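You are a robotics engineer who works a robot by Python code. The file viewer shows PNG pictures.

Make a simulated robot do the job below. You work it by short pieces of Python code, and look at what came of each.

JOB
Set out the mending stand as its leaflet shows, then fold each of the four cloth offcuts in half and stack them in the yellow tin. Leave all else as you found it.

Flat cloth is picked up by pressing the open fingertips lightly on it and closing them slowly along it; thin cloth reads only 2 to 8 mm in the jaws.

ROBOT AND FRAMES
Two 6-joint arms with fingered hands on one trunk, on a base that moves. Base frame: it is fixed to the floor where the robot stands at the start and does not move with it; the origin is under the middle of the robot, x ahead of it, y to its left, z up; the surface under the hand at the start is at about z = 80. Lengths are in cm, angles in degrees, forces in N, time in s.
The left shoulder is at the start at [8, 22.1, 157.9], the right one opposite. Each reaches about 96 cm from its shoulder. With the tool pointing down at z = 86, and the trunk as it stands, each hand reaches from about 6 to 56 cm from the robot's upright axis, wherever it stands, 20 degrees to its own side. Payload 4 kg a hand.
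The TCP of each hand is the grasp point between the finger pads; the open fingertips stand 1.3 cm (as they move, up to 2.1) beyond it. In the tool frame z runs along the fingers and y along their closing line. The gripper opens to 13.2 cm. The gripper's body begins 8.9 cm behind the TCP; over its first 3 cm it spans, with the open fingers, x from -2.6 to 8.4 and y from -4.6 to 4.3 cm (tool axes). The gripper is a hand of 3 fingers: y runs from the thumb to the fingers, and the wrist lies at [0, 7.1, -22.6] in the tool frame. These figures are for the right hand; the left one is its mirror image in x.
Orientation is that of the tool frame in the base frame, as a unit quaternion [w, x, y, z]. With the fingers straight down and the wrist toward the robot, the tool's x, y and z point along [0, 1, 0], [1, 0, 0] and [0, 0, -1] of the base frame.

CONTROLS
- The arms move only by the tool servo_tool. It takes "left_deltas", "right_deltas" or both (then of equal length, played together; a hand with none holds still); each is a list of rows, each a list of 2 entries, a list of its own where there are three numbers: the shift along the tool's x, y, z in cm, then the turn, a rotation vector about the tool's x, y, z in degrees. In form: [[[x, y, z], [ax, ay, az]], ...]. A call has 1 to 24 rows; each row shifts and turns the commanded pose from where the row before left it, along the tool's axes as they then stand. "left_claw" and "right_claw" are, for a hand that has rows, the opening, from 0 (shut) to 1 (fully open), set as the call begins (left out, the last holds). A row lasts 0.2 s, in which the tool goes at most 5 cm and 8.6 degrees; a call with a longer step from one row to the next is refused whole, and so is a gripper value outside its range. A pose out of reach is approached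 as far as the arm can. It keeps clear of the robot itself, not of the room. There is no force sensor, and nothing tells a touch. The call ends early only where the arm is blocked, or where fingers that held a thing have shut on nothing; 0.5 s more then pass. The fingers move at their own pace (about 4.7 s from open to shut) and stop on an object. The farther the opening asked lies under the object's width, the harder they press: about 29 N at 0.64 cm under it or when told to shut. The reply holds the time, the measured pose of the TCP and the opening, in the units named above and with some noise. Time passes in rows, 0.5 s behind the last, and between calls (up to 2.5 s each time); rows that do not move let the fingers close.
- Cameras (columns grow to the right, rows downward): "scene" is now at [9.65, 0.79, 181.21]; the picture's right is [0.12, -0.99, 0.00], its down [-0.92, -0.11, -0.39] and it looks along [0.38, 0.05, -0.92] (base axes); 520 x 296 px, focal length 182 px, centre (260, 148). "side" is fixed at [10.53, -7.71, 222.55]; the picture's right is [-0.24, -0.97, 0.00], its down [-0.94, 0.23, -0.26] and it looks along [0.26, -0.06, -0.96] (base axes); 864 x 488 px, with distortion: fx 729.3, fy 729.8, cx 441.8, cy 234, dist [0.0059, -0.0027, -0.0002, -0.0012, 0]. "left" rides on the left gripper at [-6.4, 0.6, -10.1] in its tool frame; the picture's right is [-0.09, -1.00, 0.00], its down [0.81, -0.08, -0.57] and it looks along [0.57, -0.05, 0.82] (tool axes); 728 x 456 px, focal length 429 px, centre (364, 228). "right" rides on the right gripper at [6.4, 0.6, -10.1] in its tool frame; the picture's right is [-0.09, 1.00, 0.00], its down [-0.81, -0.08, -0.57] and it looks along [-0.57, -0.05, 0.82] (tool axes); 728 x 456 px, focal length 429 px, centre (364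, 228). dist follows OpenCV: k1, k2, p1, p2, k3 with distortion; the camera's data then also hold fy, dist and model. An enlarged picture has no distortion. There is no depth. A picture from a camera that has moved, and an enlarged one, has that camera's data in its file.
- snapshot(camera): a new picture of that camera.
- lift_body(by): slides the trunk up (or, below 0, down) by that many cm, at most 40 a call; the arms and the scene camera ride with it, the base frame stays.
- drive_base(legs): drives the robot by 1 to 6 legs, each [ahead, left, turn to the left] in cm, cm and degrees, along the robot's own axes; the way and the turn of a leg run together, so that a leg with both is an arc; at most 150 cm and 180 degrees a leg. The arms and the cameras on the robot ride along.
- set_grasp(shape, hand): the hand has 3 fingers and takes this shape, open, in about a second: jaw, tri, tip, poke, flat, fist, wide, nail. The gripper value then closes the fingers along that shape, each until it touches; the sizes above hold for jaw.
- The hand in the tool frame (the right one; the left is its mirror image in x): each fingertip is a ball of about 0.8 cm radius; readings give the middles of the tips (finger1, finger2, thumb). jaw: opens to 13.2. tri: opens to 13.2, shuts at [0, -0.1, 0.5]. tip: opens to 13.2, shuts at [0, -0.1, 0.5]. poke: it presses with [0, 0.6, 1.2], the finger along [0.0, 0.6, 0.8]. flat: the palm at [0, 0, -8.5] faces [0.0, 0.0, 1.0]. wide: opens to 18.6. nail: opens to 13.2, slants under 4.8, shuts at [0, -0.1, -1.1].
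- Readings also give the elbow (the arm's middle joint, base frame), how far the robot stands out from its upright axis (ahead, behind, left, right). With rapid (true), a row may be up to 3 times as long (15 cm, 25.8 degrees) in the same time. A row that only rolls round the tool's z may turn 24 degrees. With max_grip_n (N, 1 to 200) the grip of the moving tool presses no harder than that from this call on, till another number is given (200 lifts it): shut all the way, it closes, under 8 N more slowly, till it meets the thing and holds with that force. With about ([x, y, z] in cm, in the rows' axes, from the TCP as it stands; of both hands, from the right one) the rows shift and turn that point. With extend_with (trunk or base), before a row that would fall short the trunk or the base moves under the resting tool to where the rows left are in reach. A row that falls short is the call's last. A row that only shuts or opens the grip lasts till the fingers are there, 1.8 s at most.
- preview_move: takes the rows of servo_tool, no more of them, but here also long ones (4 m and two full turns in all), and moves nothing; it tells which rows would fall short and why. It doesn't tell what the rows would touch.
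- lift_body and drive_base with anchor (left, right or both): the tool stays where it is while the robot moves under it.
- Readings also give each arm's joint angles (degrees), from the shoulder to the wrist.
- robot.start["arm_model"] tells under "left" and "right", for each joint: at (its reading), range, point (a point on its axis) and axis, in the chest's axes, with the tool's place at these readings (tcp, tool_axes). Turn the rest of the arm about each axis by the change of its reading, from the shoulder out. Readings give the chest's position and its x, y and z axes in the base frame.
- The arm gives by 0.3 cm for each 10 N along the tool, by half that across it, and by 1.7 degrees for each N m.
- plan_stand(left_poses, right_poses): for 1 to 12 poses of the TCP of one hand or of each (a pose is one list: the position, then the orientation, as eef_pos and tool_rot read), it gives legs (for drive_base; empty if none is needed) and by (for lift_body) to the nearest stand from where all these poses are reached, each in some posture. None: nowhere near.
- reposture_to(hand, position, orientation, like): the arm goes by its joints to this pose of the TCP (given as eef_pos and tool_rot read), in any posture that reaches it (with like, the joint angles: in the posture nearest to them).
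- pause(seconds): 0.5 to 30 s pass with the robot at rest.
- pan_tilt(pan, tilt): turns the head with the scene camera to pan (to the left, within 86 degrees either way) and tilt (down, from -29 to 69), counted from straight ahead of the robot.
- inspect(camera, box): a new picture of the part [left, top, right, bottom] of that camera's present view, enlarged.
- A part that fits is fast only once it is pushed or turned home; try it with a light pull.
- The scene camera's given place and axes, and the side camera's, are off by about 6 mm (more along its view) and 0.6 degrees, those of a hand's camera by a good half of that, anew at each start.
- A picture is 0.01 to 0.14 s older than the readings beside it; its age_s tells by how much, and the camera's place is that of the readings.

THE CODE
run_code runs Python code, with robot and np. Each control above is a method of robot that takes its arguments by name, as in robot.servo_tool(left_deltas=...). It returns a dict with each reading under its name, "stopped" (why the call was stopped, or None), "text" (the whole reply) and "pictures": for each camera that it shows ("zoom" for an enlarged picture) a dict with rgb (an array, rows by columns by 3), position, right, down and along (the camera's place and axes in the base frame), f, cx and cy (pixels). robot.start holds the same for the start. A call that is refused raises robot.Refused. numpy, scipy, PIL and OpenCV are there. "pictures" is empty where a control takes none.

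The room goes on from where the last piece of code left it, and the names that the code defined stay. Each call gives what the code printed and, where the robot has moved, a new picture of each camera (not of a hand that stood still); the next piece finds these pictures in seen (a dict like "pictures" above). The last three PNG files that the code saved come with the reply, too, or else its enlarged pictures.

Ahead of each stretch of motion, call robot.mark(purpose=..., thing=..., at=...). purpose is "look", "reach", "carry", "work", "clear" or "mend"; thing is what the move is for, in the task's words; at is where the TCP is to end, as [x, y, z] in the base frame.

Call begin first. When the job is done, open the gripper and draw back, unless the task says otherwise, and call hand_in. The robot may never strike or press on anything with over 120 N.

Request:
begin()

```text
The code runs in /workdir/runs/start0.
time_s: 0.0
left_eef_pos: [61.65, 29.04, 98.52]
left_tool_rot: [-0.001, 0.707, 0.707, -0.001]
left_finger_gap: 13.19
left_shape: jaw
left_fingertips: [[-1.21, 7.35, 0.47], [1.15, 7.39, 0.52], [-0.04, -7.46, 0.4]]
left_joint angles: [6.5, 43.0, 0.0, 33.3, -4.7, -116.0, -7.1]
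left_elbow: [36.2, 25.3, 133.1]
right_eef_pos: [59.5, -11.6, 96.92]
right_tool_rot: [0.001, 0.707, 0.707, -0.001]
right_finger_gap: 13.19
right_shape: jaw
right_fingertips: [[1.14, 7.44, 0.53], [-1.22, 7.42, 0.51], [0.01, -7.51, 0.33]]
right_joint angles: [-10.2, 39.3, 0.0, 37.5, 7.2, -115.9, 11.0]
right_elbow: [34.2, -17.4, 131.3]
trunk travel left (down, up): [-83.2, 0.8]
robot x, y, heading: [-0.0, 0.23, 0.2]
stands out: [75.0, 29.0, 33.0, 30.0]
chest position: [0.58, 0.08, 157.89]
chest axes: [[1.0, 0.0, -0.0036], [0.0, 1.0, -0.0005], [0.0036, 0.0005, 1.0]]
head pan, tilt: [6.7, 67.1]
at 0 s; pictures: scene, right, left, side
```

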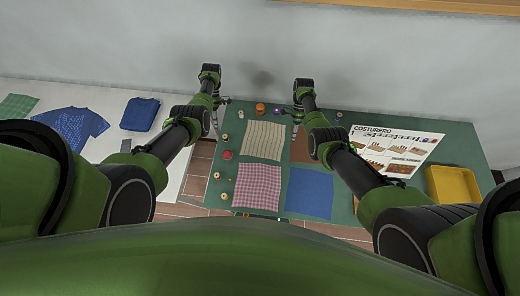

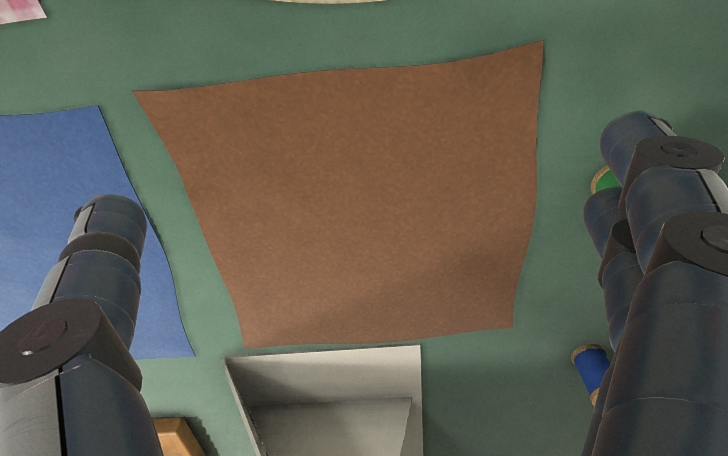

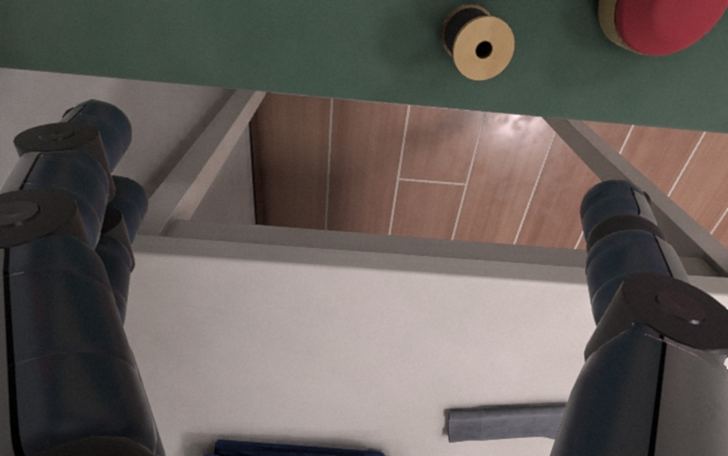

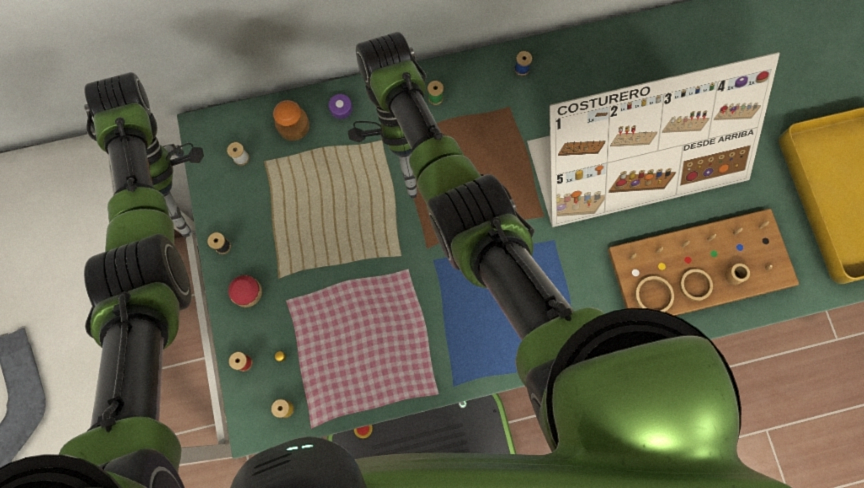

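```python
from PIL import Image
import json
def save(p,name):
    Image.fromarray(np.asarray(p['rgb']).astype(np.uint8)).save(name)
print(robot.start.keys())
print(robot.start['arm_model'])
r=robot.inspect(camera='side',box=[540,45,790,235]); 
print(r['pictures'].keys(), {k:v for k,v in r['pictures']['zoom'].items() if k!='rgb'}, r['pictures']['zoom']['rgb'].shape)
save(r['pictures']['zoom'],'a.png')
r=robot.inspect(camera='side',box=[595,195,810,325]); save(r['pictures']['zoom'],'b.png')
r=robot.inspect(camera='scene',box=[340,115,450,185]); save(r['pictures']['zoom'],'c.png')
```

```text
dict_keys(['stopped', 'text', 'time_s', 'left_eef_pos', 'left_tool_rot', 'left_finger_gap', 'left_shape', 'left_fingertips', 'left_joint angles', 'left_elbow', 'right_eef_pos', 'right_tool_rot', 'right_finger_gap', 'right_shape', 'right_fingertips', 'right_joint angles', 'right_elbow', 'trunk travel left (down, up)', 'robot x, y, heading', 'stands out', 'chest position', 'chest axes', 'head pan, tilt', 'pictures', 'arm_model'])
{'left': {'at': [6.53, 43.04, 0.0, 33.34, -4.68, -116.01, -7.09], 'range': [[-107.0, 107.0], [-66.0, 124.0], [0.0, 0.0], [2.0, 147.0], [-164.0, 164.0], [-115.0, 115.0], [-172.0, 172.0]], 'point': [[7.39, 22.0, 10.41], [7.42, 22.01, 0.05], [15.08, 22.88, -8.14], [35.7, 25.24, -24.66], [45.4, 26.36, -30.89], [67.88, 28.93, -36.28], [63.41, 28.94, -41.67]], 'axis': [[-0.0036, -0.0005, 1.0], [0.1138, -0.9935, -0.0001], [0.0, 0.0, 0.0], [0.1138, -0.9935, -0.0001], [-0.9664, -0.1107, 0.2318], [0.0946, -0.9923, -0.0794], [0.6385, -0.0007, 0.7696]], 'slides': [False, False, False, False, False, False, False], 'tcp': [60.93, 28.95, -58.88], 'tool_axes': [[0.0004, 1.0, 0.0006], [1.0, -0.0004, 0.0056], [0.0056, 0.0006, -1.0]]}, 'right': {'at': [-10.18, 39.26, 0.0, 37.47,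 7.2, -115.94, 11.04], 'range': [[-107.0, 107.0], [-66.0, 124.0], [0.0, 0.0], [2.0, 147.0], [-164.0, 164.0], [-115.0, 115.0], [-172.0, 172.0]], 'point': [[7.39, -22.17, 10.39], [7.42, -22.16, 0.03], [14.46, -20.9, -8.65], [33.77, -17.43, -26.51], [43.42, -15.7, -32.68], [65.72, -11.7, -37.93], [61.25, -11.7, -43.32]], 'axis': [[0.0036, 0.0005, -1.0], [0.1768, -0.9843, 0.0002], [0.0, 0.0, 0.0], [0.1768, -0.9843, 0.0002], [0.9588, 0.1722, -0.226], [0.1475, -0.9815, -0.122], [-0.6377, -0.0001, -0.7702]], 'slides': [False, False, False, False, False, False, False], 'tcp': [58.8, -11.7, -60.54], 'tool_axes': [[0.0, 1.0, -0.0001], [1.0, 0.0, 0.0066], [0.0066, -0.0001, -1.0]]}}
dict_keys(['zoom']) {'position': array([ 10.53,  -7.71, 222.55]), 'right': array([-0.2393, -0.9709,  0.    ]), 'down': array([-0.9367,  0.2309, -0.2632]), 'along': array([ 0.2555, -0.063 , -0.9647]), 'f': 1869.0, 'cx': -140.4, 'cy': 483.7, 'age_s': 0.04} (486, 864, 3)
at 0 s; pictures: a.png, b.png, c.png
```

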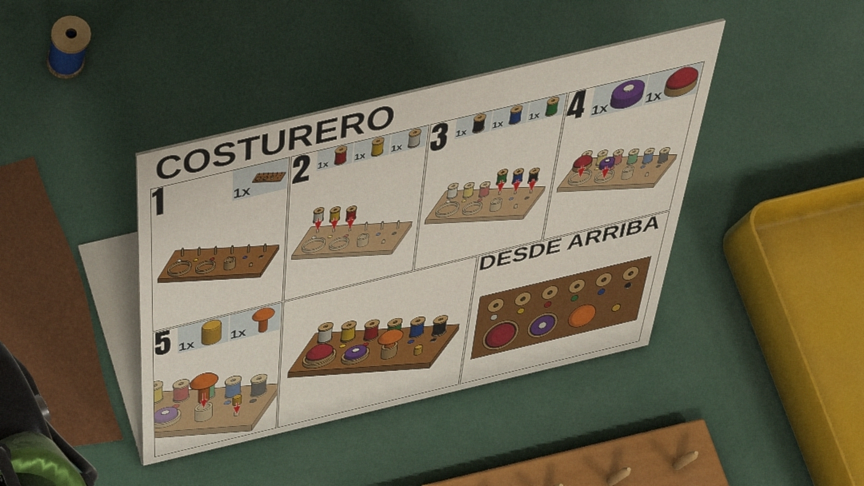

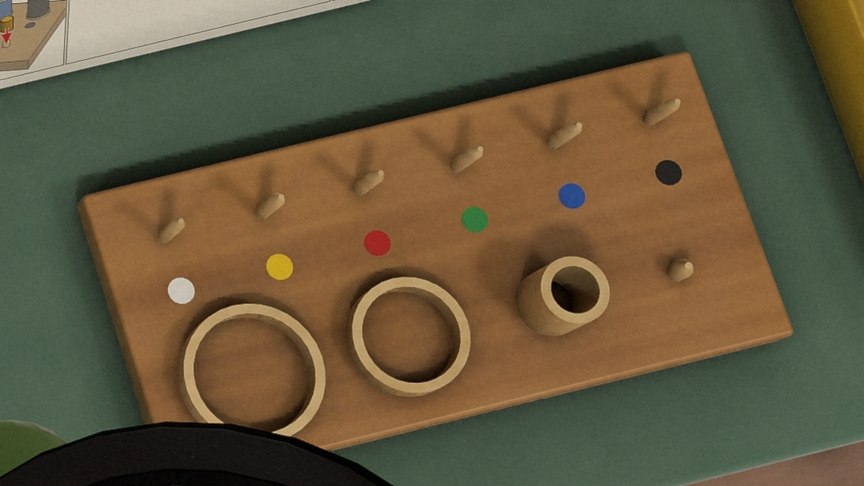

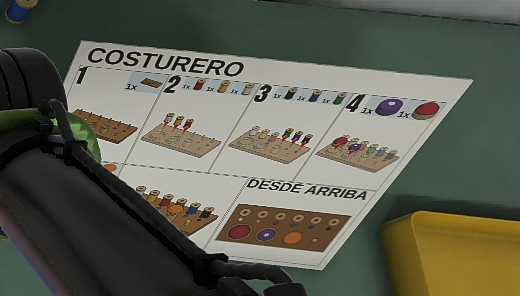

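```python
def zoom(cam,box,name):
    r=robot.inspect(camera=cam,box=box); p=r['pictures']['zoom']; save(p,name); return p
zoom('side',[545,85,670,160],'a.png')
zoom('side',[655,60,780,135],'b.png')
zoom('side',[545,150,680,230],'c.png')
```

```text
at 0 s; pictures: a.png, b.png, c.png
```

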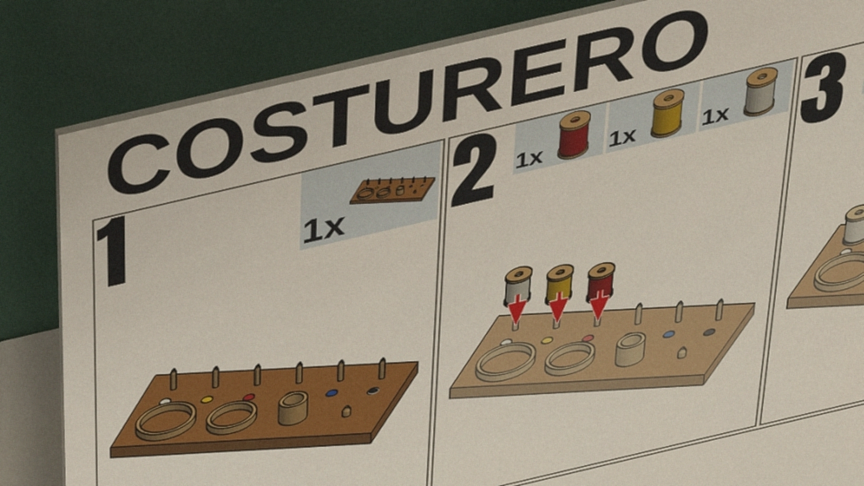

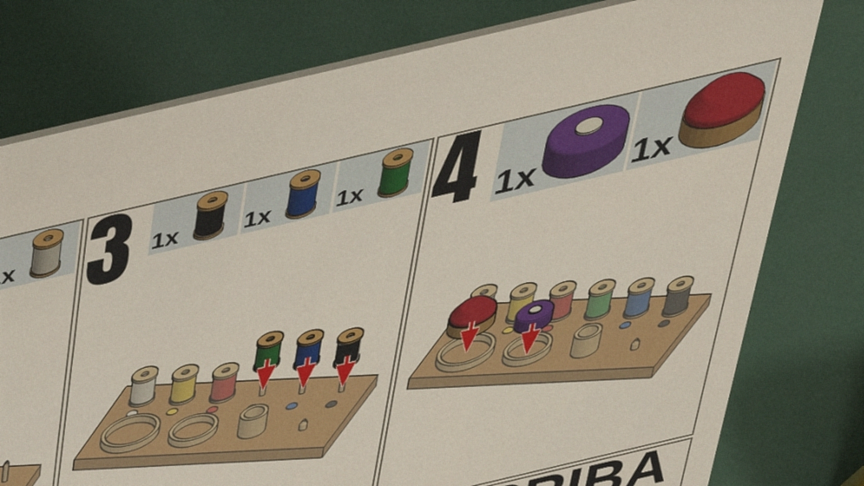

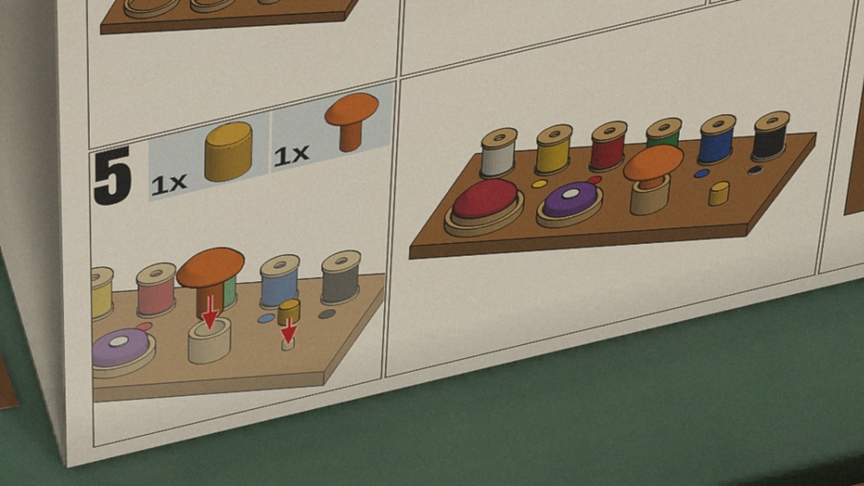

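```python
zA=zoom('side',[210,75,390,185],'a.png')
zB=zoom('side',[170,215,350,325],'b.png')
zC=zoom('side',[190,330,370,435],'c.png')
```

```text
at 0 s; pictures: a.png, b.png, c.png
```

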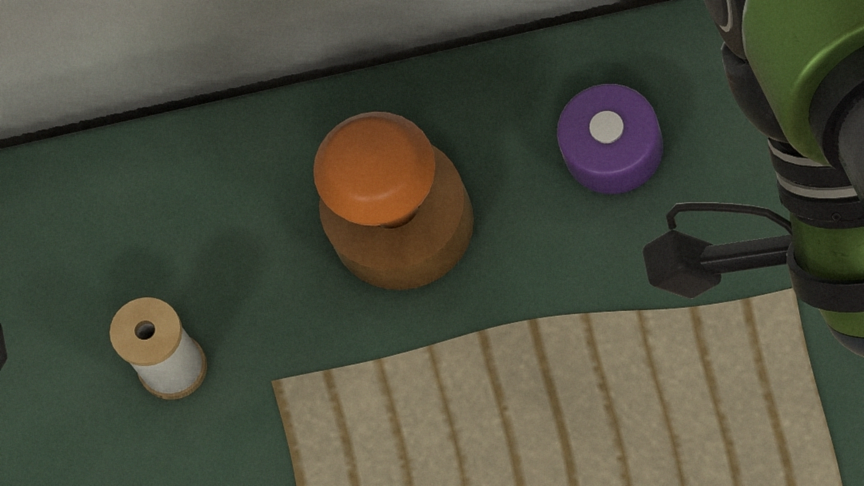

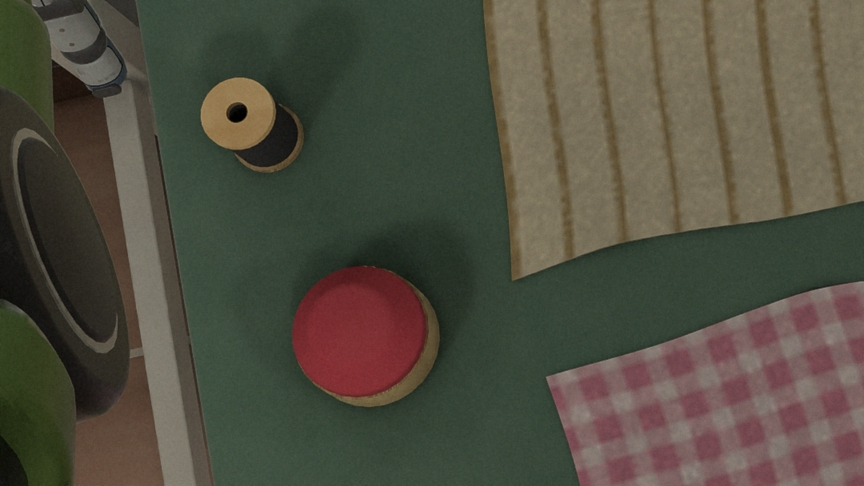

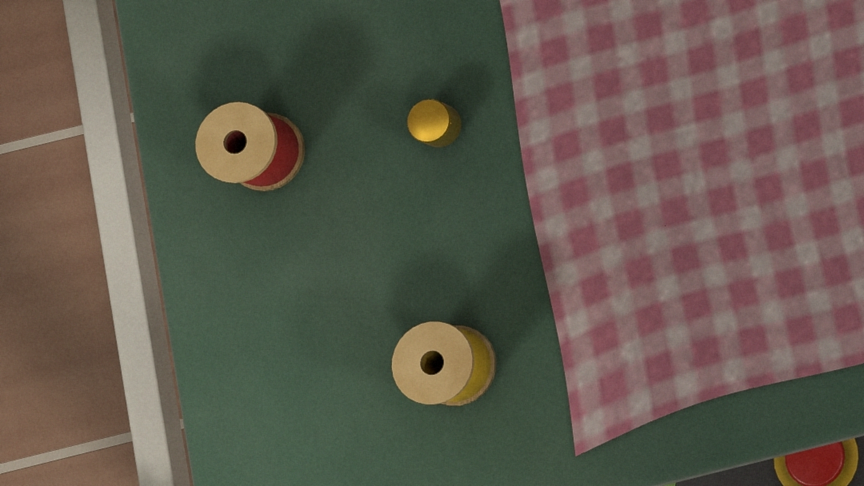

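```python
zD=zoom('side',[400,30,560,130],'a.png')
zE=zoom('side',[700,80,864,300],'b.png')
zF=zoom('scene',[200,85,360,225],'c.png')
```

```text
at 0 s; pictures: a.png, b.png, c.png
```

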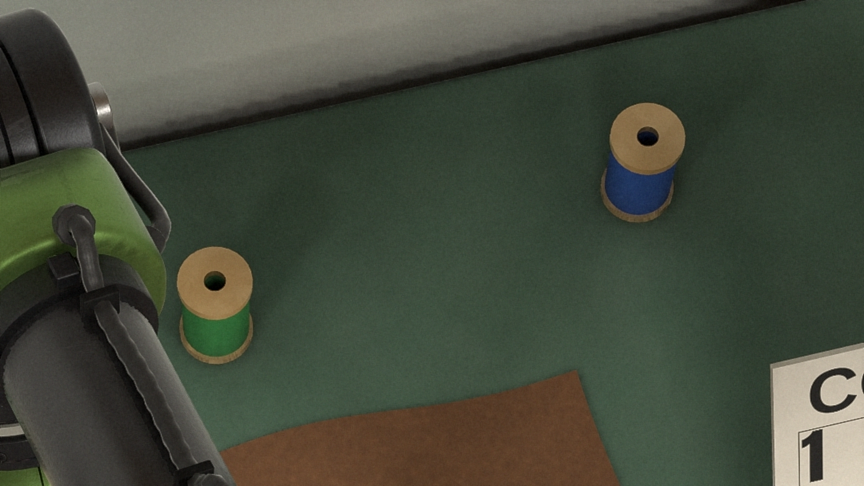

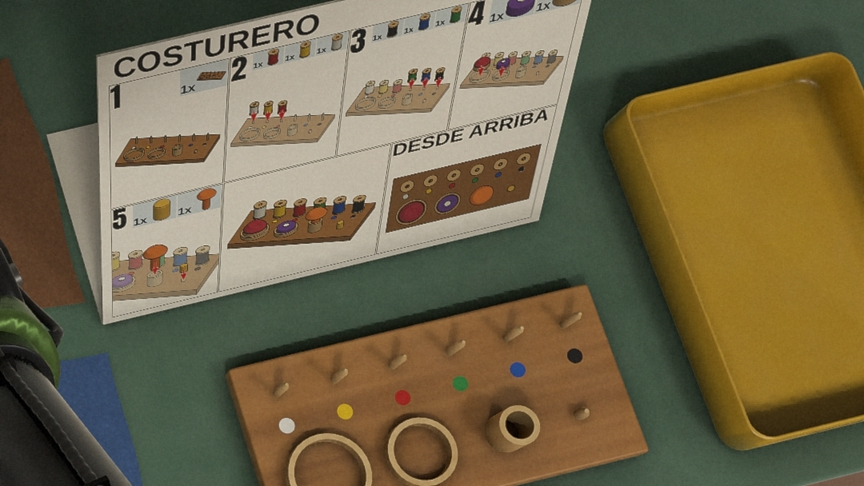

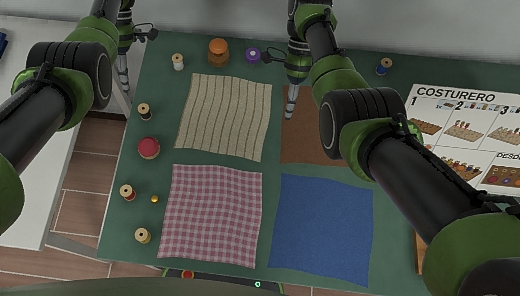

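```python
zG=zoom('scene',[400,140,520,220],'a.png')
zH=zoom('scene',[205,92,300,146],'b.png')
zI=zoom('scene',[195,145,300,215],'c.png')
```

```text
at 0 s; pictures: a.png, b.png, c.png
```

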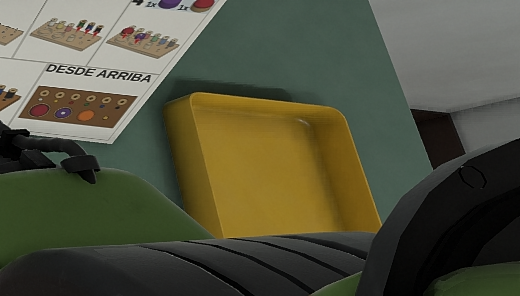

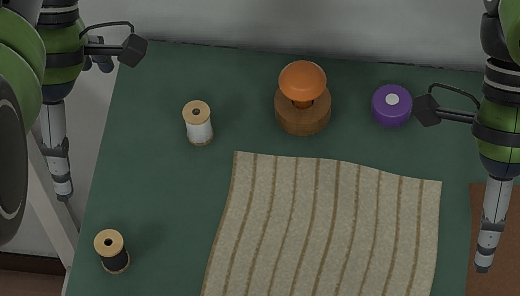

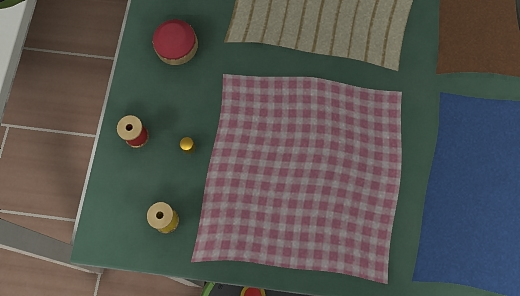

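```python
import cv2
from scipy.spatial.transform import Rotation as Rot
S0=robot.start['pictures']
for k,p in S0.items(): print(k,{a:b for a,b in p.items() if a!='rgb'})
def ray(p,u,v):
    if 'dist' in p and p['dist'] is not None:
        K=np.array([[p['f'],0,p['cx']],[0,p.get('fy',p['f']),p['cy']],[0,0,1.]])
        x,y=cv2.undistortPoints(np.array([[[u,v]]],float),K,np.array(p['dist'],float))[0,0]
    else:
        x=(u-p['cx'])/p['f']; y=(v-p['cy'])/p['f']
    d=np.array(p['right'])*x+np.array(p['down'])*y+np.array(p['along'])
    return np.array(p['position'],float), d/np.linalg.norm(d)
def hit(p,u,v,z):
    o,d=ray(p,u,v); return o+d*(z-o[2])/d[2]
def tri(*obs):
    A=np.zeros((3,3));b=np.zeros(3);R=[]
    for p,u,v in obs:
        o,d=ray(p,u,v);M=np.eye(3)-np.outer(d,d);A+=M;b+=M@o;R.append((o,M))
    X=np.linalg.solve(A,b)
    return X.round(2),[round(float(np.linalg.norm(M@(X-o))),2) for o,M in R]
def proj(p,X):
    d=np.array(X,float)-np.array(p['position'])
    z=d@np.array(p['along'])
    return np.array([p['cx']+p['f']*(d@np.array(p['right']))/z, p['cy']+p.get('fy',p['f'])*(d@np.array(p['down']))/z])
np.set_printoptions(precision=2,suppress=True,linewidth=150)
R=S0['right'];L=S0['left'];SD=S0['side'];SC=S0['scene']
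print('brown far right corner',tri((R,513,326),(zD,579,371)))
print('pink far-left',tri((zB,546,376),(zI,223,74)))
print('pink near-left',tri((zC,576,456),(zI,192,261)))
print('stripe far-left',tri((zA,272,380),(zH,235,151)))
print('black spool top',tri((zB,237,112),(zH,109,242),(L,484,49)), tri((zB,237,112),(L,484,49)))
print('white top',tri((zA,145,330),(zH,196,111)))
print('red top',tri((zC,235,141),(zI,129,127)))
print('yel top',tri((zC,432,362),(zI,160,215)))
print('blue top',tri((zD,648,136),(zF,386,62)))
for n,(p,u,v) in dict(a=(R,513,326),b=(R,543,41),c=(R,133,91),d=(R,245,347),e=(R,99,105),f=(R,194,356),g=(R,46,18)).items(): print(n,hit(p,u,v,80))
print(hit(zD,579,371,80))
```

```text
scene {'position': array([  9.65,   0.79, 181.21]), 'right': array([ 1.172e-01, -9.931e-01,  1.000e-04]), 'down': array([-0.9165, -0.1082, -0.3851]), 'along': array([ 0.3825,  0.0451, -0.9229]), 'f': 181.7, 'cx': 260.0, 'cy': 148.0, 'age_s': 0.034}
right {'position': array([ 60.06,  -5.12, 106.96]), 'right': array([ 9.958e-01, -9.200e-02, -2.000e-04]), 'down': array([-0.075 , -0.8137,  0.5764]), 'along': array([-0.0532, -0.574 , -0.8171]), 'f': 428.7, 'cx': 364.0, 'cy': 228.0, 'age_s': 0.019}
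left {'position': array([ 62.3 ,  22.55, 108.66]), 'right': array([-0.9957, -0.0928,  0.0016]), 'down': array([-0.075 ,  0.8152,  0.5743]), 'along': array([-0.0547,  0.5717, -0.8186]), 'f': 428.7, 'cx': 364.0, 'cy': 228.0, 'age_s': 0.037}
side {'position': array([ 10.53,  -7.71, 222.55]), 'right': array([-0.2393, -0.9709,  0.    ]), 'down': array([-0.9367,  0.2309, -0.2632]), 'along': array([ 0.2555, -0.063 , -0.9647]), 'f': 729.3, 'cx': 441.8, 'cy': 234.0, 'fy': 729.8, 'dist': array([ 0.0059, -0.0027, -0.0002, -0.0012,  0.    ]), 'model': 'radial', 'age_s': 0.04}
brown far right corner (array([ 72.07, -38.11,  78.66]), [0.58, 0.58])
pink far-left (array([46.69, 19.56, 61.58]), [0.38, 0.38])
pink near-left (array([20.59, 27.65, 11.05]), [0.2, 0.2])
stripe far-left (array([77.87, 17.4 , 67.58]), [0.26, 0.26])
black spool top (array([55.58, 26.93, 84.48]), [0.94, 0.7, 0.35]) (array([55.89, 26.51, 86.  ]), [0.43, 0.43])
white top (array([78.82, 21.95, 74.71]), [0.37, 0.37])
red top (array([34.28, 30.05, 71.46]), [0.63, 0.63])
yel top (array([24.27, 26.59, 55.14]), [0.57, 0.57])
blue top (array([ 84.48, -45.  ,  75.74]), [0.06, 0.06])
a [ 70.91 -36.27  80.  ]
b [ 70.03 -11.62  80.  ]
c [ 44.82 -12.24  80.  ]
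d [ 45.68 -36.89  80.  ]
e [ 42.3  -12.91  80.  ]
f [ 40.39 -37.75  80.  ]
g [41.54 -7.75 80.  ]
[ 72.12 -37.89  80.  ]
at 0 s; pictures: none, as the robot has not moved
```

```python
def ortho(p,z,x0,x1,y0,y1,s=8):
    # rows: x from x1 down to x0; cols: y from y1 down to y0
    xs=np.arange(x1,x0,-1/s); ys=np.arange(y1,y0,-1/s)
    X,Y=np.meshgrid(xs,ys,indexing='ij')
    D=np.stack([X,Y,np.full_like(X,z)],-1)-np.array(p['position'])
    zz=D@np.array(p['along']); a=D@np.array(p['right'])/zz; b=D@np.array(p['down'])/zz
    if 'dist' in p:
        k1,k2,p1,p2,k3=p['dist']; r2=a*a+b*b; f=1+k1*r2+k2*r2*r2
        a,b=a*f+2*p1*a*b+p2*(r2+2*a*a), b*f+p1*(r2+2*b*b)+2*p2*a*b
    u=p['cx']+p['f']*a; v=p['cy']+p.get('fy',p['f'])*b
    u[zz<0]=-10
    return cv2.remap(np.asarray(p['rgb']).astype(np.uint8),u.astype(np.float32),v.astype(np.float32),cv2.INTER_LINEAR)
def grid(im,x1,y1,s,step=10):
    im=im.copy();h,w=im.shape[:2]
    for x in np.arange(np.floor(x1/step)*step,x1-h/s,-step):
        r=int(round((x1-x)*s)); ov=im.copy(); cv2.line(ov,(0,r),(w,r),(255,255,255),1); im=cv2.addWeighted(ov,.35,im,.65,0); cv2.putText(im,'%g'%x,(2,r-2),0,.4,(255,255,0),1)
    for y in np.arange(np.floor(y1/step)*step,y1-w/s,-step):
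        c=int(round((y1-y)*s)); ov=im.copy(); cv2.line(ov,(c,0),(c,h),(255,255,255),1); im=cv2.addWeighted(ov,.35,im,.65,0); cv2.putText(im,'%g'%y,(c+2,12),0,.4,(255,255,0),1)
    return im
Image.fromarray(grid(ortho(SD,80,0,95,-125,45),95,45,8)).save('a.png')
Image.fromarray(grid(ortho(SC,80,0,95,-125,45),95,45,8)).save('b.png')
```

```text
at 0 s; pictures: a.png, b.png
```

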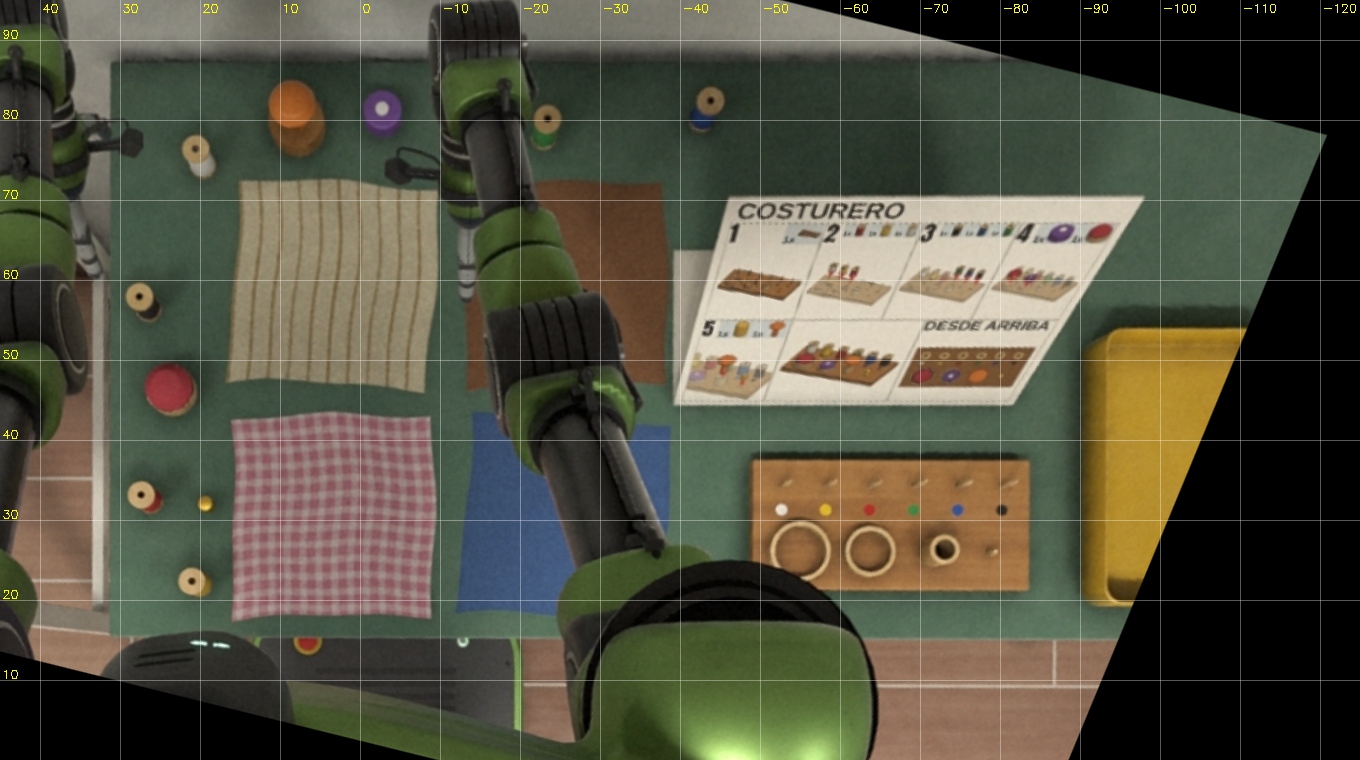

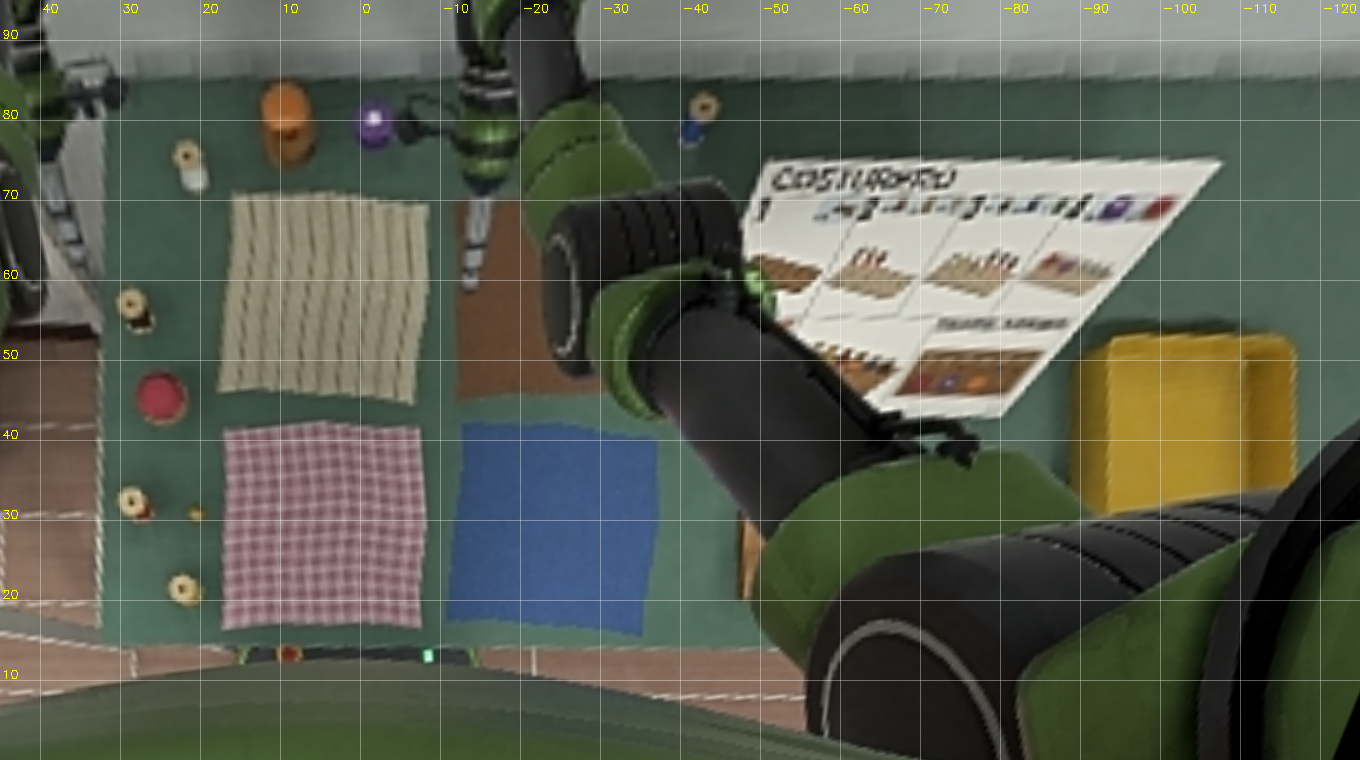

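```python
from scipy.optimize import least_squares
AM=robot.start['arm_model']
IDX=[0,1,3,4,5,6]
def fk(hand,q,chest=None,full=False):
    m=AM[hand]; T=np.eye(4); pts=[]
    for j in range(7):
        p=np.array(m['point'][j]); pts.append((T@np.r_[p,1])[:3])
        if j==2: continue
        a=np.array(m['axis'][j]); a=a/np.linalg.norm(a)
        Rj=Rot.from_rotvec(a*np.radians(q[j]-m['at'][j])).as_matrix()
        Tj=np.eye(4);Tj[:3,:3]=Rj;Tj[:3,3]=p-Rj@p
        T=T@Tj
    E=np.eye(4);E[:3,:3]=np.array(m['tool_axes']).T;E[:3,3]=m['tcp']
    T=T@E
    if chest is not None:
        T=chest@T; pts=[(chest@np.r_[p,1])[:3] for p in pts]
    return (T,pts) if full else T
def chestT(r):
    C=np.eye(4);C[:3,:3]=np.array(r['chest axes']).T;C[:3,3]=r['chest position'];return C
def q2R(q): return Rot.from_quat([q[1],q[2],q[3],q[0]]).as_matrix()
def R2q(R):
    x,y,z,w=Rot.from_matrix(R).as_quat(); return [w,x,y,z]
st=robot.start
print(fk('right',st['right_joint angles'],chestT(st)), st['right_eef_pos'])
def toolR(yaw,tx=0,ty=0):
    # yaw: heading of tool y in base (0: +x); tx,ty: tilt about tool x, y
    c,s=np.cos(np.radians(yaw)),np.sin(np.radians(yaw))
    y=np.array([c,s,0]);z=np.array([0,0,-1.]);x=np.cross(y,z)
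    return np.stack([x,y,z],1)@Rot.from_euler('YX',[ty,tx],degrees=True).as_matrix()
def ik(hand,P,Rm,chest,q0):
    m=AM[hand]; lo=np.array([m['range'][j][0] for j in IDX]);hi=np.array([m['range'][j][1] for j in IDX])
    def f(x):
        q=np.zeros(7);q[IDX]=x;T=fk(hand,q,chest)
        return np.r_[T[:3,3]-P,20*Rot.from_matrix(Rm.T@T[:3,:3]).as_rotvec()]
    x0=np.clip(np.array(q0,float)[IDX],lo+.1,hi-.1)
    s=least_squares(f,x0,bounds=(lo,hi),xtol=1e-5,ftol=1e-5,max_nfev=60)
    q=np.zeros(7);q[IDX]=s.x
    return q,float(np.linalg.norm(s.fun))
def chestAt(x=0,y=0,h=0,dz=0):
    C=np.eye(4);C[:3,:3]=Rot.from_euler('z',h,degrees=True).as_matrix();C[:3,3]=np.array([x,y,157.9+dz])+C[:3,:3]@np.array([.58,0,0]);return C
items=dict(yellow=(21.5,20.7),red=(32,26.8),black=(56,26.8),white=(74,20),green=(77.5,-22.5),blue=(79.5,-42),thimble=(31.5,19.5),cushion=(45.5,24),mush=(78.5,8.5),tape=(80,-2),pegW=(33.5,-52),pegK=(33.5,-79),pegT=(25.5,-77))
for dz in (-25,-35,-45):
  print('dz',dz)
  for n,(x,y) in items.items():
    out=[]
    for yaw in (90,135,180,225,270):
        q,e=ik('right',np.array([x,y,84.]),toolR(yaw),chestAt(dz=dz),[0,40,0,40,0,-40,170*np.sign(180.1-yaw)*0.8])
        q2,e2=ik('right',np.array([x,y,84.]),toolR(yaw),chestAt(dz=dz),[0,40,0,40,0,-40,-170*np.sign(180.1-yaw)*0.8])
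        if e2<e-.01:q,e=q2,e2
        out.append('%d:%s'%(yaw,np.round(q[IDX]).astype(int).tolist() if e<.1 else 'x%.1f'%e))
    print(n,*out)
```

```text
[[ -0.     1.     0.    59.23]
 [  1.     0.     0.   -11.61]
 [  0.     0.    -1.    97.19]
 [  0.     0.     0.     1.  ]] [59.5, -11.6, 96.92]
dz -25
yellow 90:x11.4 135:x4.8 180:[-82, 10, 103, -40, -102, -111] 225:[-77, 4, 111, -20, -80, -150] 270:[-69, 3, 112, 14, -77, 161]
red 90:x3.5 135:x0.3 180:[-71, 23, 85, -37, -92, -116] 225:[-67, 17, 94, -14, -73, -159] 270:[-60, 17, 93, 19, -75, 151]
black 90:x4.1 135:x1.2 180:[-50, 46, 46, -32, -67, -123] 225:x1.7 270:[-41, 45, 46, 32, -66, 125]
white 90:x9.6 135:x6.5 180:x3.7 225:x3.0 270:x5.1
green 90:x1.7 135:[-4, 48, 41, -33, -64, -123] 180:x1.8 225:[5, 48, 41, 33, -65, 122] 270:x1.7
blue 90:x3.5 135:x0.7 180:x0.2 225:x2.5 270:x5.8
thimble 90:x9.8 135:x1.7 180:[-69, 12, 100, -37, -94, -120] 225:[-63, 7, 107, -12, -76, -163] 270:[-56, 8, 106, 22, -80, 149]
cushion 90:x0.9 135:[-58, 38, 59, 140, 104, 95] 180:[-57, 28, 76, -33, -81, -125] 225:x0.3 270:[-46, 26, 79, 27, -76, 137]
mush 90:x8.1 135:x4.9 180:x2.3 225:x2.2 270:x4.7
tape 90:x6.2 135:x2.9 180:x0.6 225:x1.1 270:x3.9
pegW 90:[42, -3, 119, -29, -87, -138] 135:x0.7 180:[58, -2, 117, 33, -91, 130] 225:x0.9 270:x9.2
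pegK 90:[63, 29, 74, -19, -68, -152] 135:[69, 29, 75, 16, -67, 155] 180:[72, 37, 62, 38, -86, 109] 225:[72, 50, 38, -144, 105, -112] 270:x1.0
pegT 90:[70, 21, 87, -14, -71, -160] 135:[76, 22, 86, 20, -73, 149] 180:[79, 29, 74, 39, -94, 107] 225:x0.5 270:x1.5
dz -35
yellow 90:x15.9 135:x8.8 180:[-82, 17, 112, -44, -114, -122] 225:[-77, 11, 121, -20, -96, -156] 270:[-69, 10, 122, 13, -93, 165]
red 90:x13.5 135:x4.8 180:[-71, 28, 94, -38, -103, -125] 225:[-67, 22, 103, -14, -88, -162] 270:[-60, 23, 102, 19, -89, 156]
black 90:x2.2 135:[-51, 61, 33, 140, 97, 92] 180:[-50, 47, 60, -30, -80, -132] 225:x2.2 270:[-41, 47, 60, 30, -80, 133]
white 90:x7.7 135:x4.5 180:x1.5 225:x0.8 270:x3.0
green 90:[-6, 65, 24, -40, -93, -85] 135:[-4, 49, 57, -30, -78, -132] 180:x2.3 225:[5, 49, 57, 30, -79, 131] 270:[6, 66, 23, 40, -93, 85]
blue 90:x1.6 135:[13, 58, 39, -23, -64, -144] 180:[17, 55, 44, 12, -61, 161] 225:x0.5 270:x3.9
thimble 90:x14.3 135:x5.8 180:[-69, 18, 109, -38, -107, -130] 225:[-63, 14, 117, -12, -92, -166] 270:[-56, 14, 115, 21, -95, 154]
cushion 90:x3.1 135:[-58, 41, 71, 136, 115, 84] 180:[-57, 33, 86, -32, -93, -133] 225:x0.7 270:[-46, 31, 89, 27, -89, 143]
mush 90:x6.2 135:x2.8 180:x0.2 225:[-21, 71, 12, 21, -47, 147] 270:x2.7
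tape 90:x4.3 135:x0.9 180:[-17, 57, 40, -13, -59, -160] 225:[-13, 60, 35, 23, -62, 143] 270:x1.9
pegW 90:[42, 4, 129, -29, -102, -146] 135:x1.3 180:[58, 6, 127, 35, -106, 140] 225:x4.9 270:x13.3
pegK 90:[63, 34, 84, -17, -82, -156] 135:[68, 33, 85, 15, -81, 159] 180:[72, 40, 74, 38, -97, 118] 225:x1.4 270:x1.0
pegT 90:[70, 27, 97, -13, -85, -163] 135:[76, 27, 95, 19, -87, 154] 180:[79, 34, 85, 41, -105, 116] 225:x5.5 270:x5.2
dz -45
yellow 90:x20.1 135:x12.2 180:x3.6 225:[-77, 22, 126, -22, -111, -162] 270:[-69, 21, 127, 14, -110, 169]
red 90:x17.7 135:x8.2 180:[-71, 36, 99, -41, -114, -134] 225:[-67, 31, 108, -14, -101, -166] 270:[-60, 32, 107, 19, -102, 161]
black 90:x1.3 135:[-51, 64, 44, -42, -108, -97] 180:[-50, 53, 67, -29, -91, -138] 225:x2.5 270:[-41, 52, 67, 29, -90, 139]
white 90:x6.8 135:x3.4 180:x0.4 225:[-31, 73, 24, 10, -59, 164] 270:x1.9
green 90:[-6, 66, 39, -42, -105, -96] 135:[-4, 54, 64, -29, -89, -138] 180:x2.6 225:[5, 54, 63, 29, -89, 137] 270:[6, 66, 39, 41, -105, 95]
blue 90:x0.5 135:[13, 61, 49, -21, -76, -149] 180:[17, 59, 52, 11, -74, 163] 225:[20, 71, 30, 36, -83, 116] 270:x2.9
thimble 90:x18.3 135:x9.1 180:x1.1 225:[-63, 24, 122, -12, -107, -169] 270:[-56, 25, 120, 23, -109, 160]
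cushion 90:x6.7 135:x3.6 180:[-57, 40, 91, -33, -104, -140] 225:x1.2 270:[-46, 39, 94, 27, -100, 149]
mush 90:x5.2 135:x1.8 180:[-26, 68, 34, -18, -67, -152] 225:[-21, 68, 35, 16, -67, 155] 270:x1.6
tape 90:x3.3 135:[-21, 74, 22, -36, -80, -113] 180:[-17, 61, 50, -12, -72, -163] 225:[-13, 63, 46, 21, -74, 148] 270:x0.9
pegW 90:x1.0 135:x1.9 180:x1.9 225:x8.5 270:x17.2
pegK 90:[63, 41, 90, -17, -94, -160] 135:[68, 41, 90, 15, -93, 162] 180:[72, 46, 79, 39, -107, 126] 225:x4.1 270:x5.9
pegT 90:[70, 35, 102, -13, -98, -166] 135:[76, 36, 100, 19, -100, 159] 180:[79, 41, 90, 44, -114, 125] 225:x9.2 270:x18.1
at 0 s; pictures: none, as the robot has not moved
```

```python
def deltas(P0,R0,poses):
    rows=[]
    for P,Rm in poses:
        P=np.array(P,float)
        rows.append([(R0.T@(P-P0)).tolist(),np.degrees(Rot.from_matrix(R0.T@Rm).as_rotvec()).tolist()])
        P0,R0=P,Rm
    return rows
for n,(x,y),yaw in [('yellow',items['yellow'],270),('red',items['red'],270),('black',items['black'],265),('pegW',items['pegW'],180),('pegK',items['pegK'],180),('pegT',items['pegT'],180)]:
    for z in (84+25,96+25):
        r=robot.plan_stand(right_poses=[[x,y,z]+R2q(toolR(yaw))])
        print(n,z,r['text'])
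P0=np.array(st['right_eef_pos']);R0=q2R(st['right_tool_rot'])
r=robot.preview_move(right_deltas=deltas(P0,R0,[([50,-15,100],toolR(-45)),([45,-10,110],toolR(-90)),([30,5,115],toolR(-90)),([21.5,20.7,115],toolR(-90)),([21.5,20.7,109],toolR(-90))]))
print(r['text']); print(r.keys())
```

```text
yellow 109 legs: []
by: 0.0
yellow 121 legs: [[0.0, 0.0, 15.0]]
by: 0.0
red 109 legs: [[0.0, 0.0, 15.0]]
by: 0.0
red 121 legs: [[-7.5, 0.0, 0.0]]
by: -20.0
black 109 legs: [[0.0, 0.0, 15.0]]
by: -20.0
black 121 legs: [[0.0, 0.0, 15.0]]
by: -10.0
pegW 109 legs: []
by: 0.0
pegW 121 legs: []
by: 0.0
pegK 109 legs: [[7.5, -7.5, 0.0]]
by: 0.0
pegK 121 legs: [[0.0, -7.5, 0.0]]
by: 0.0
pegT 109 legs: [[0.0, -7.5, 0.0]]
by: 0.0
pegT 121 legs: []
by: 0.0
right hand would fall short: row 1, 2, 3, 4, 5 (row 1: joint 5 at its end (1 is at the shoulder); short by 10.5 cm and 45.0 degrees; another posture of the arm reaches the last pose; with extend_with the robot looks for a place from which the rows are in reach)
right fingertips at the last pose, as now bent (base frame): [[22.5, 13.2, 108.7], [20.1, 13.2, 108.7], [21.3, 28.1, 108.8]]
dict_keys(['stopped', 'text', 'right hand would fall short', 'right fingertips at the last pose, as now bent (base frame)', 'pictures'])
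at 0 s; pictures: scene, side
```

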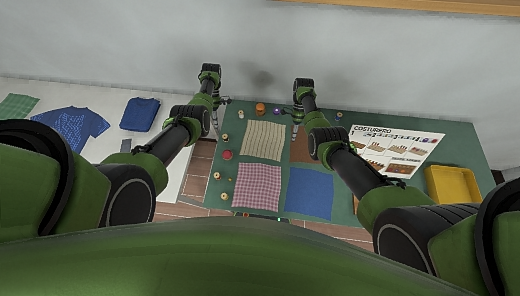

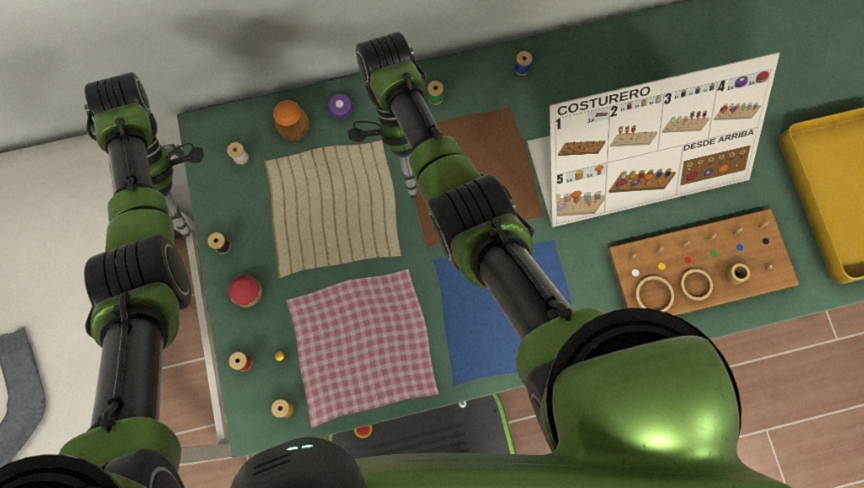

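```python
def jposes(hand,qs,chest,n=6):
    out=[]
    for a,b in zip(qs[:-1],qs[1:]):
        for t in np.linspace(0,1,n+1)[1:]:
            T=fk(hand,np.array(a)*(1-t)+np.array(b)*t,chest); out.append((T[:3,3],T[:3,:3]))
    return out
qR0=np.array(st['right_joint angles']); C0=chestT(st)
seedP=[0,30,0,80,20,-75,140]
for n,(x,y),yaw in [('yellow',items['yellow'],270),('red',items['red'],270),('thimble',items['thimble'],270),('cushion',items['cushion'],260),('black',items['black'],255),('pegW',items['pegW'],180),('pegK',items['pegK'],180),('pegT',items['pegT'],180)]:
    for z in (84,96):
        q,e=ik('right',np.array([x,y,z]),toolR(yaw),chestAt(dz=-25),seedP)
        qm=np.array([0,20,0,80,20,-80,130.])
        r=robot.preview_move(right_deltas=deltas(P0,R0,jposes('right',[qR0,qm,q],C0,11)))
        print(n,z,q.round(),round(e,2),r['right hand would fall short'])
```

```text
Traceback (most recent call last):
  File "code10", line 15, in <module>
    print(n,z,q.round(),round(e,2),r['right hand would fall short'])
                                   ~^^^^^^^^^^^^^^^^^^^^^^^^^^^^^^^
KeyError: 'right hand would fall short'
at 0 s; pictures: scene, side
```

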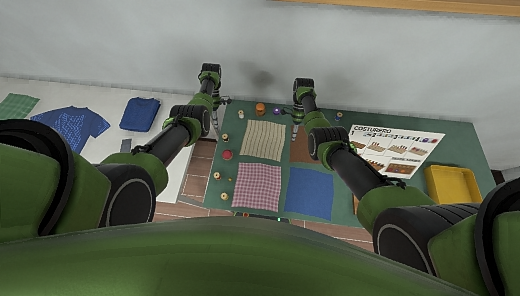

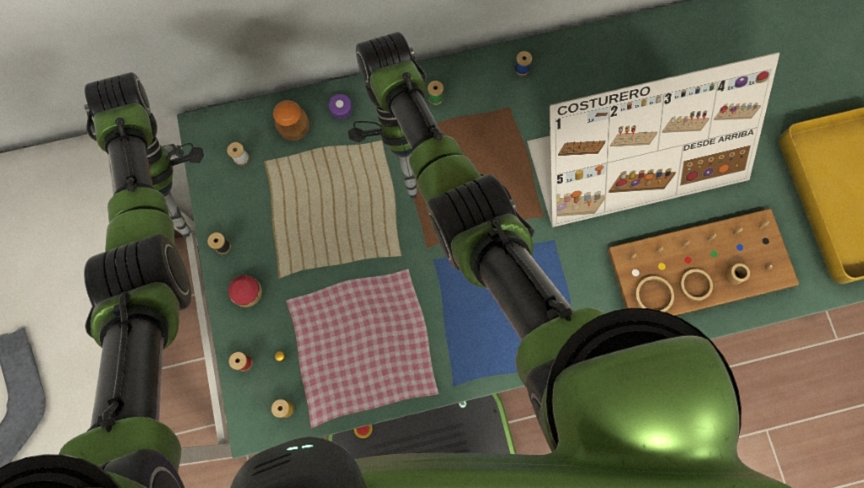

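```python
qL0=np.array(st['left_joint angles']);PL0=np.array(st['left_eef_pos']);RL0=q2R(st['left_tool_rot'])
qLp=np.array([35,0,0,95,0,-60,-7.])
print(fk('left',qLp,chestAt(dz=-25)))
for n,(x,y),yaw in [('yellow',items['yellow'],270),('red',items['red'],270),('thimble',items['thimble'],270),('cushion',items['cushion'],260),('black',items['black'],255),('white',(70,18),230),('pegW',items['pegW'],180),('pegK',items['pegK'],180),('pegT',items['pegT'],180)]:
    for z in (84,96):
        q,e=ik('right',np.array([x,y,z]),toolR(yaw),chestAt(dz=-25),seedP)
        qm=np.array([0,20,0,80,20,-80,130.])
        r=robot.preview_move(right_deltas=deltas(P0,R0,jposes('right',[qR0,qm,q],C0,11)),left_deltas=deltas(PL0,RL0,jposes('left',[qL0,qLp,qLp],C0,11)))
        print(n,z,q.round(),round(e,2),[l for l in r['text'].split('\n') if 'fingertips' not in l])
```

```text
[[-0.49  0.26  0.83 56.42]
 [ 0.87  0.07  0.49 54.46]
 [ 0.07  0.96 -0.26 82.13]
 [ 0.    0.    0.    1.  ]]
yellow 84 [-69.   3.   0. 112.  14. -77. 161.] 0.0 ['right hand would fall short: row 22 (row 22: the arm would meet the other arm; short by 0.6 cm and 0.0 degrees; another posture of the arm reaches the last pose; with extend_with the robot looks for a place from which the rows are in reach)']
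yellow 96 [-69.  12.   0. 123.  13. -97. 166.] 0.0 ['right hand would fall short: row 22 (row 22: the arm would meet the other arm; short by 3.5 cm and 2.0 degrees; no clear posture reaches the last pose from here; it does with the base 7.1 cm ahead and 7.1 to the left; it does with the tool turned by [15.0, 0.0, 0.0] degrees about the base axes; with extend_with the robot looks for a place from which the rows are in reach)']
red 84 [-60.  17.   0.  93.  19. -75. 151.] 0.0 ['every row is in reach']
red 96 [-60.  24.   0. 104.  19. -92. 157.] 0.0 ['right hand would fall short: row 22 (row 22: the arm would meet the other arm; short by 1.7 cm and 1.0 degrees; no clear posture reaches the last pose from here; it does with the base -10.0 cm ahead and 0.0 to the left and the trunk moved by -15.0; with extend_with the robot looks for a place from which the rows are in reach)']
thimble 84 [-56.   8.   0. 106.  22. -80. 149.] 0.0 ['every row is in reach']
thimble 96 [-56.  16.   0. 117.  21. -98. 156.] 0.0 ['every row is in reach']
cushion 84 [-47.  25.   0.  81.  22. -72. 147.] 0.0 ['every row is in reach']
cushion 96 [-47.  31.   0.  92.  20. -88. 153.] 0.0 ['every row is in reach']
black 84 [-42.  42.   0.  52.  23. -61. 142.] 0.0 ['every row is in reach']
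black 96 [-42.  45.   0.  67.  21. -78. 149.] 0.0 ['every row is in reach']
white 84 [-31.  63.   0.  12.  20. -38. 150.] 0.03 ['every row is in reach']
white 96 [-31.  55.   0.  48.  13. -65. 160.] 0.0 ['every row is in reach']
pegW 84 [ 58.  -2.   0. 117.  33. -91. 130.] 0.0 ['every row is in reach']
pegW 96 [  58.    8.    0.  129.   35. -109.  142.] 0.0 ['every row is in reach']
pegK 84 [ 72.  37.   0.  62.  38. -86. 109.] 0.0 ['every row is in reach']
pegK 96 [ 72.  41.   0.  75.  38. -99. 120.] 0.0 ['every row is in reach']
pegT 84 [ 79.  29.   0.  74.  39. -94. 107.] 0.0 ['every row is in reach']
pegT 96 [  79.   35.    0.   86.   41. -107.  118.] 0.0 ['every row is in reach']
at 0 s; pictures: scene, side
```

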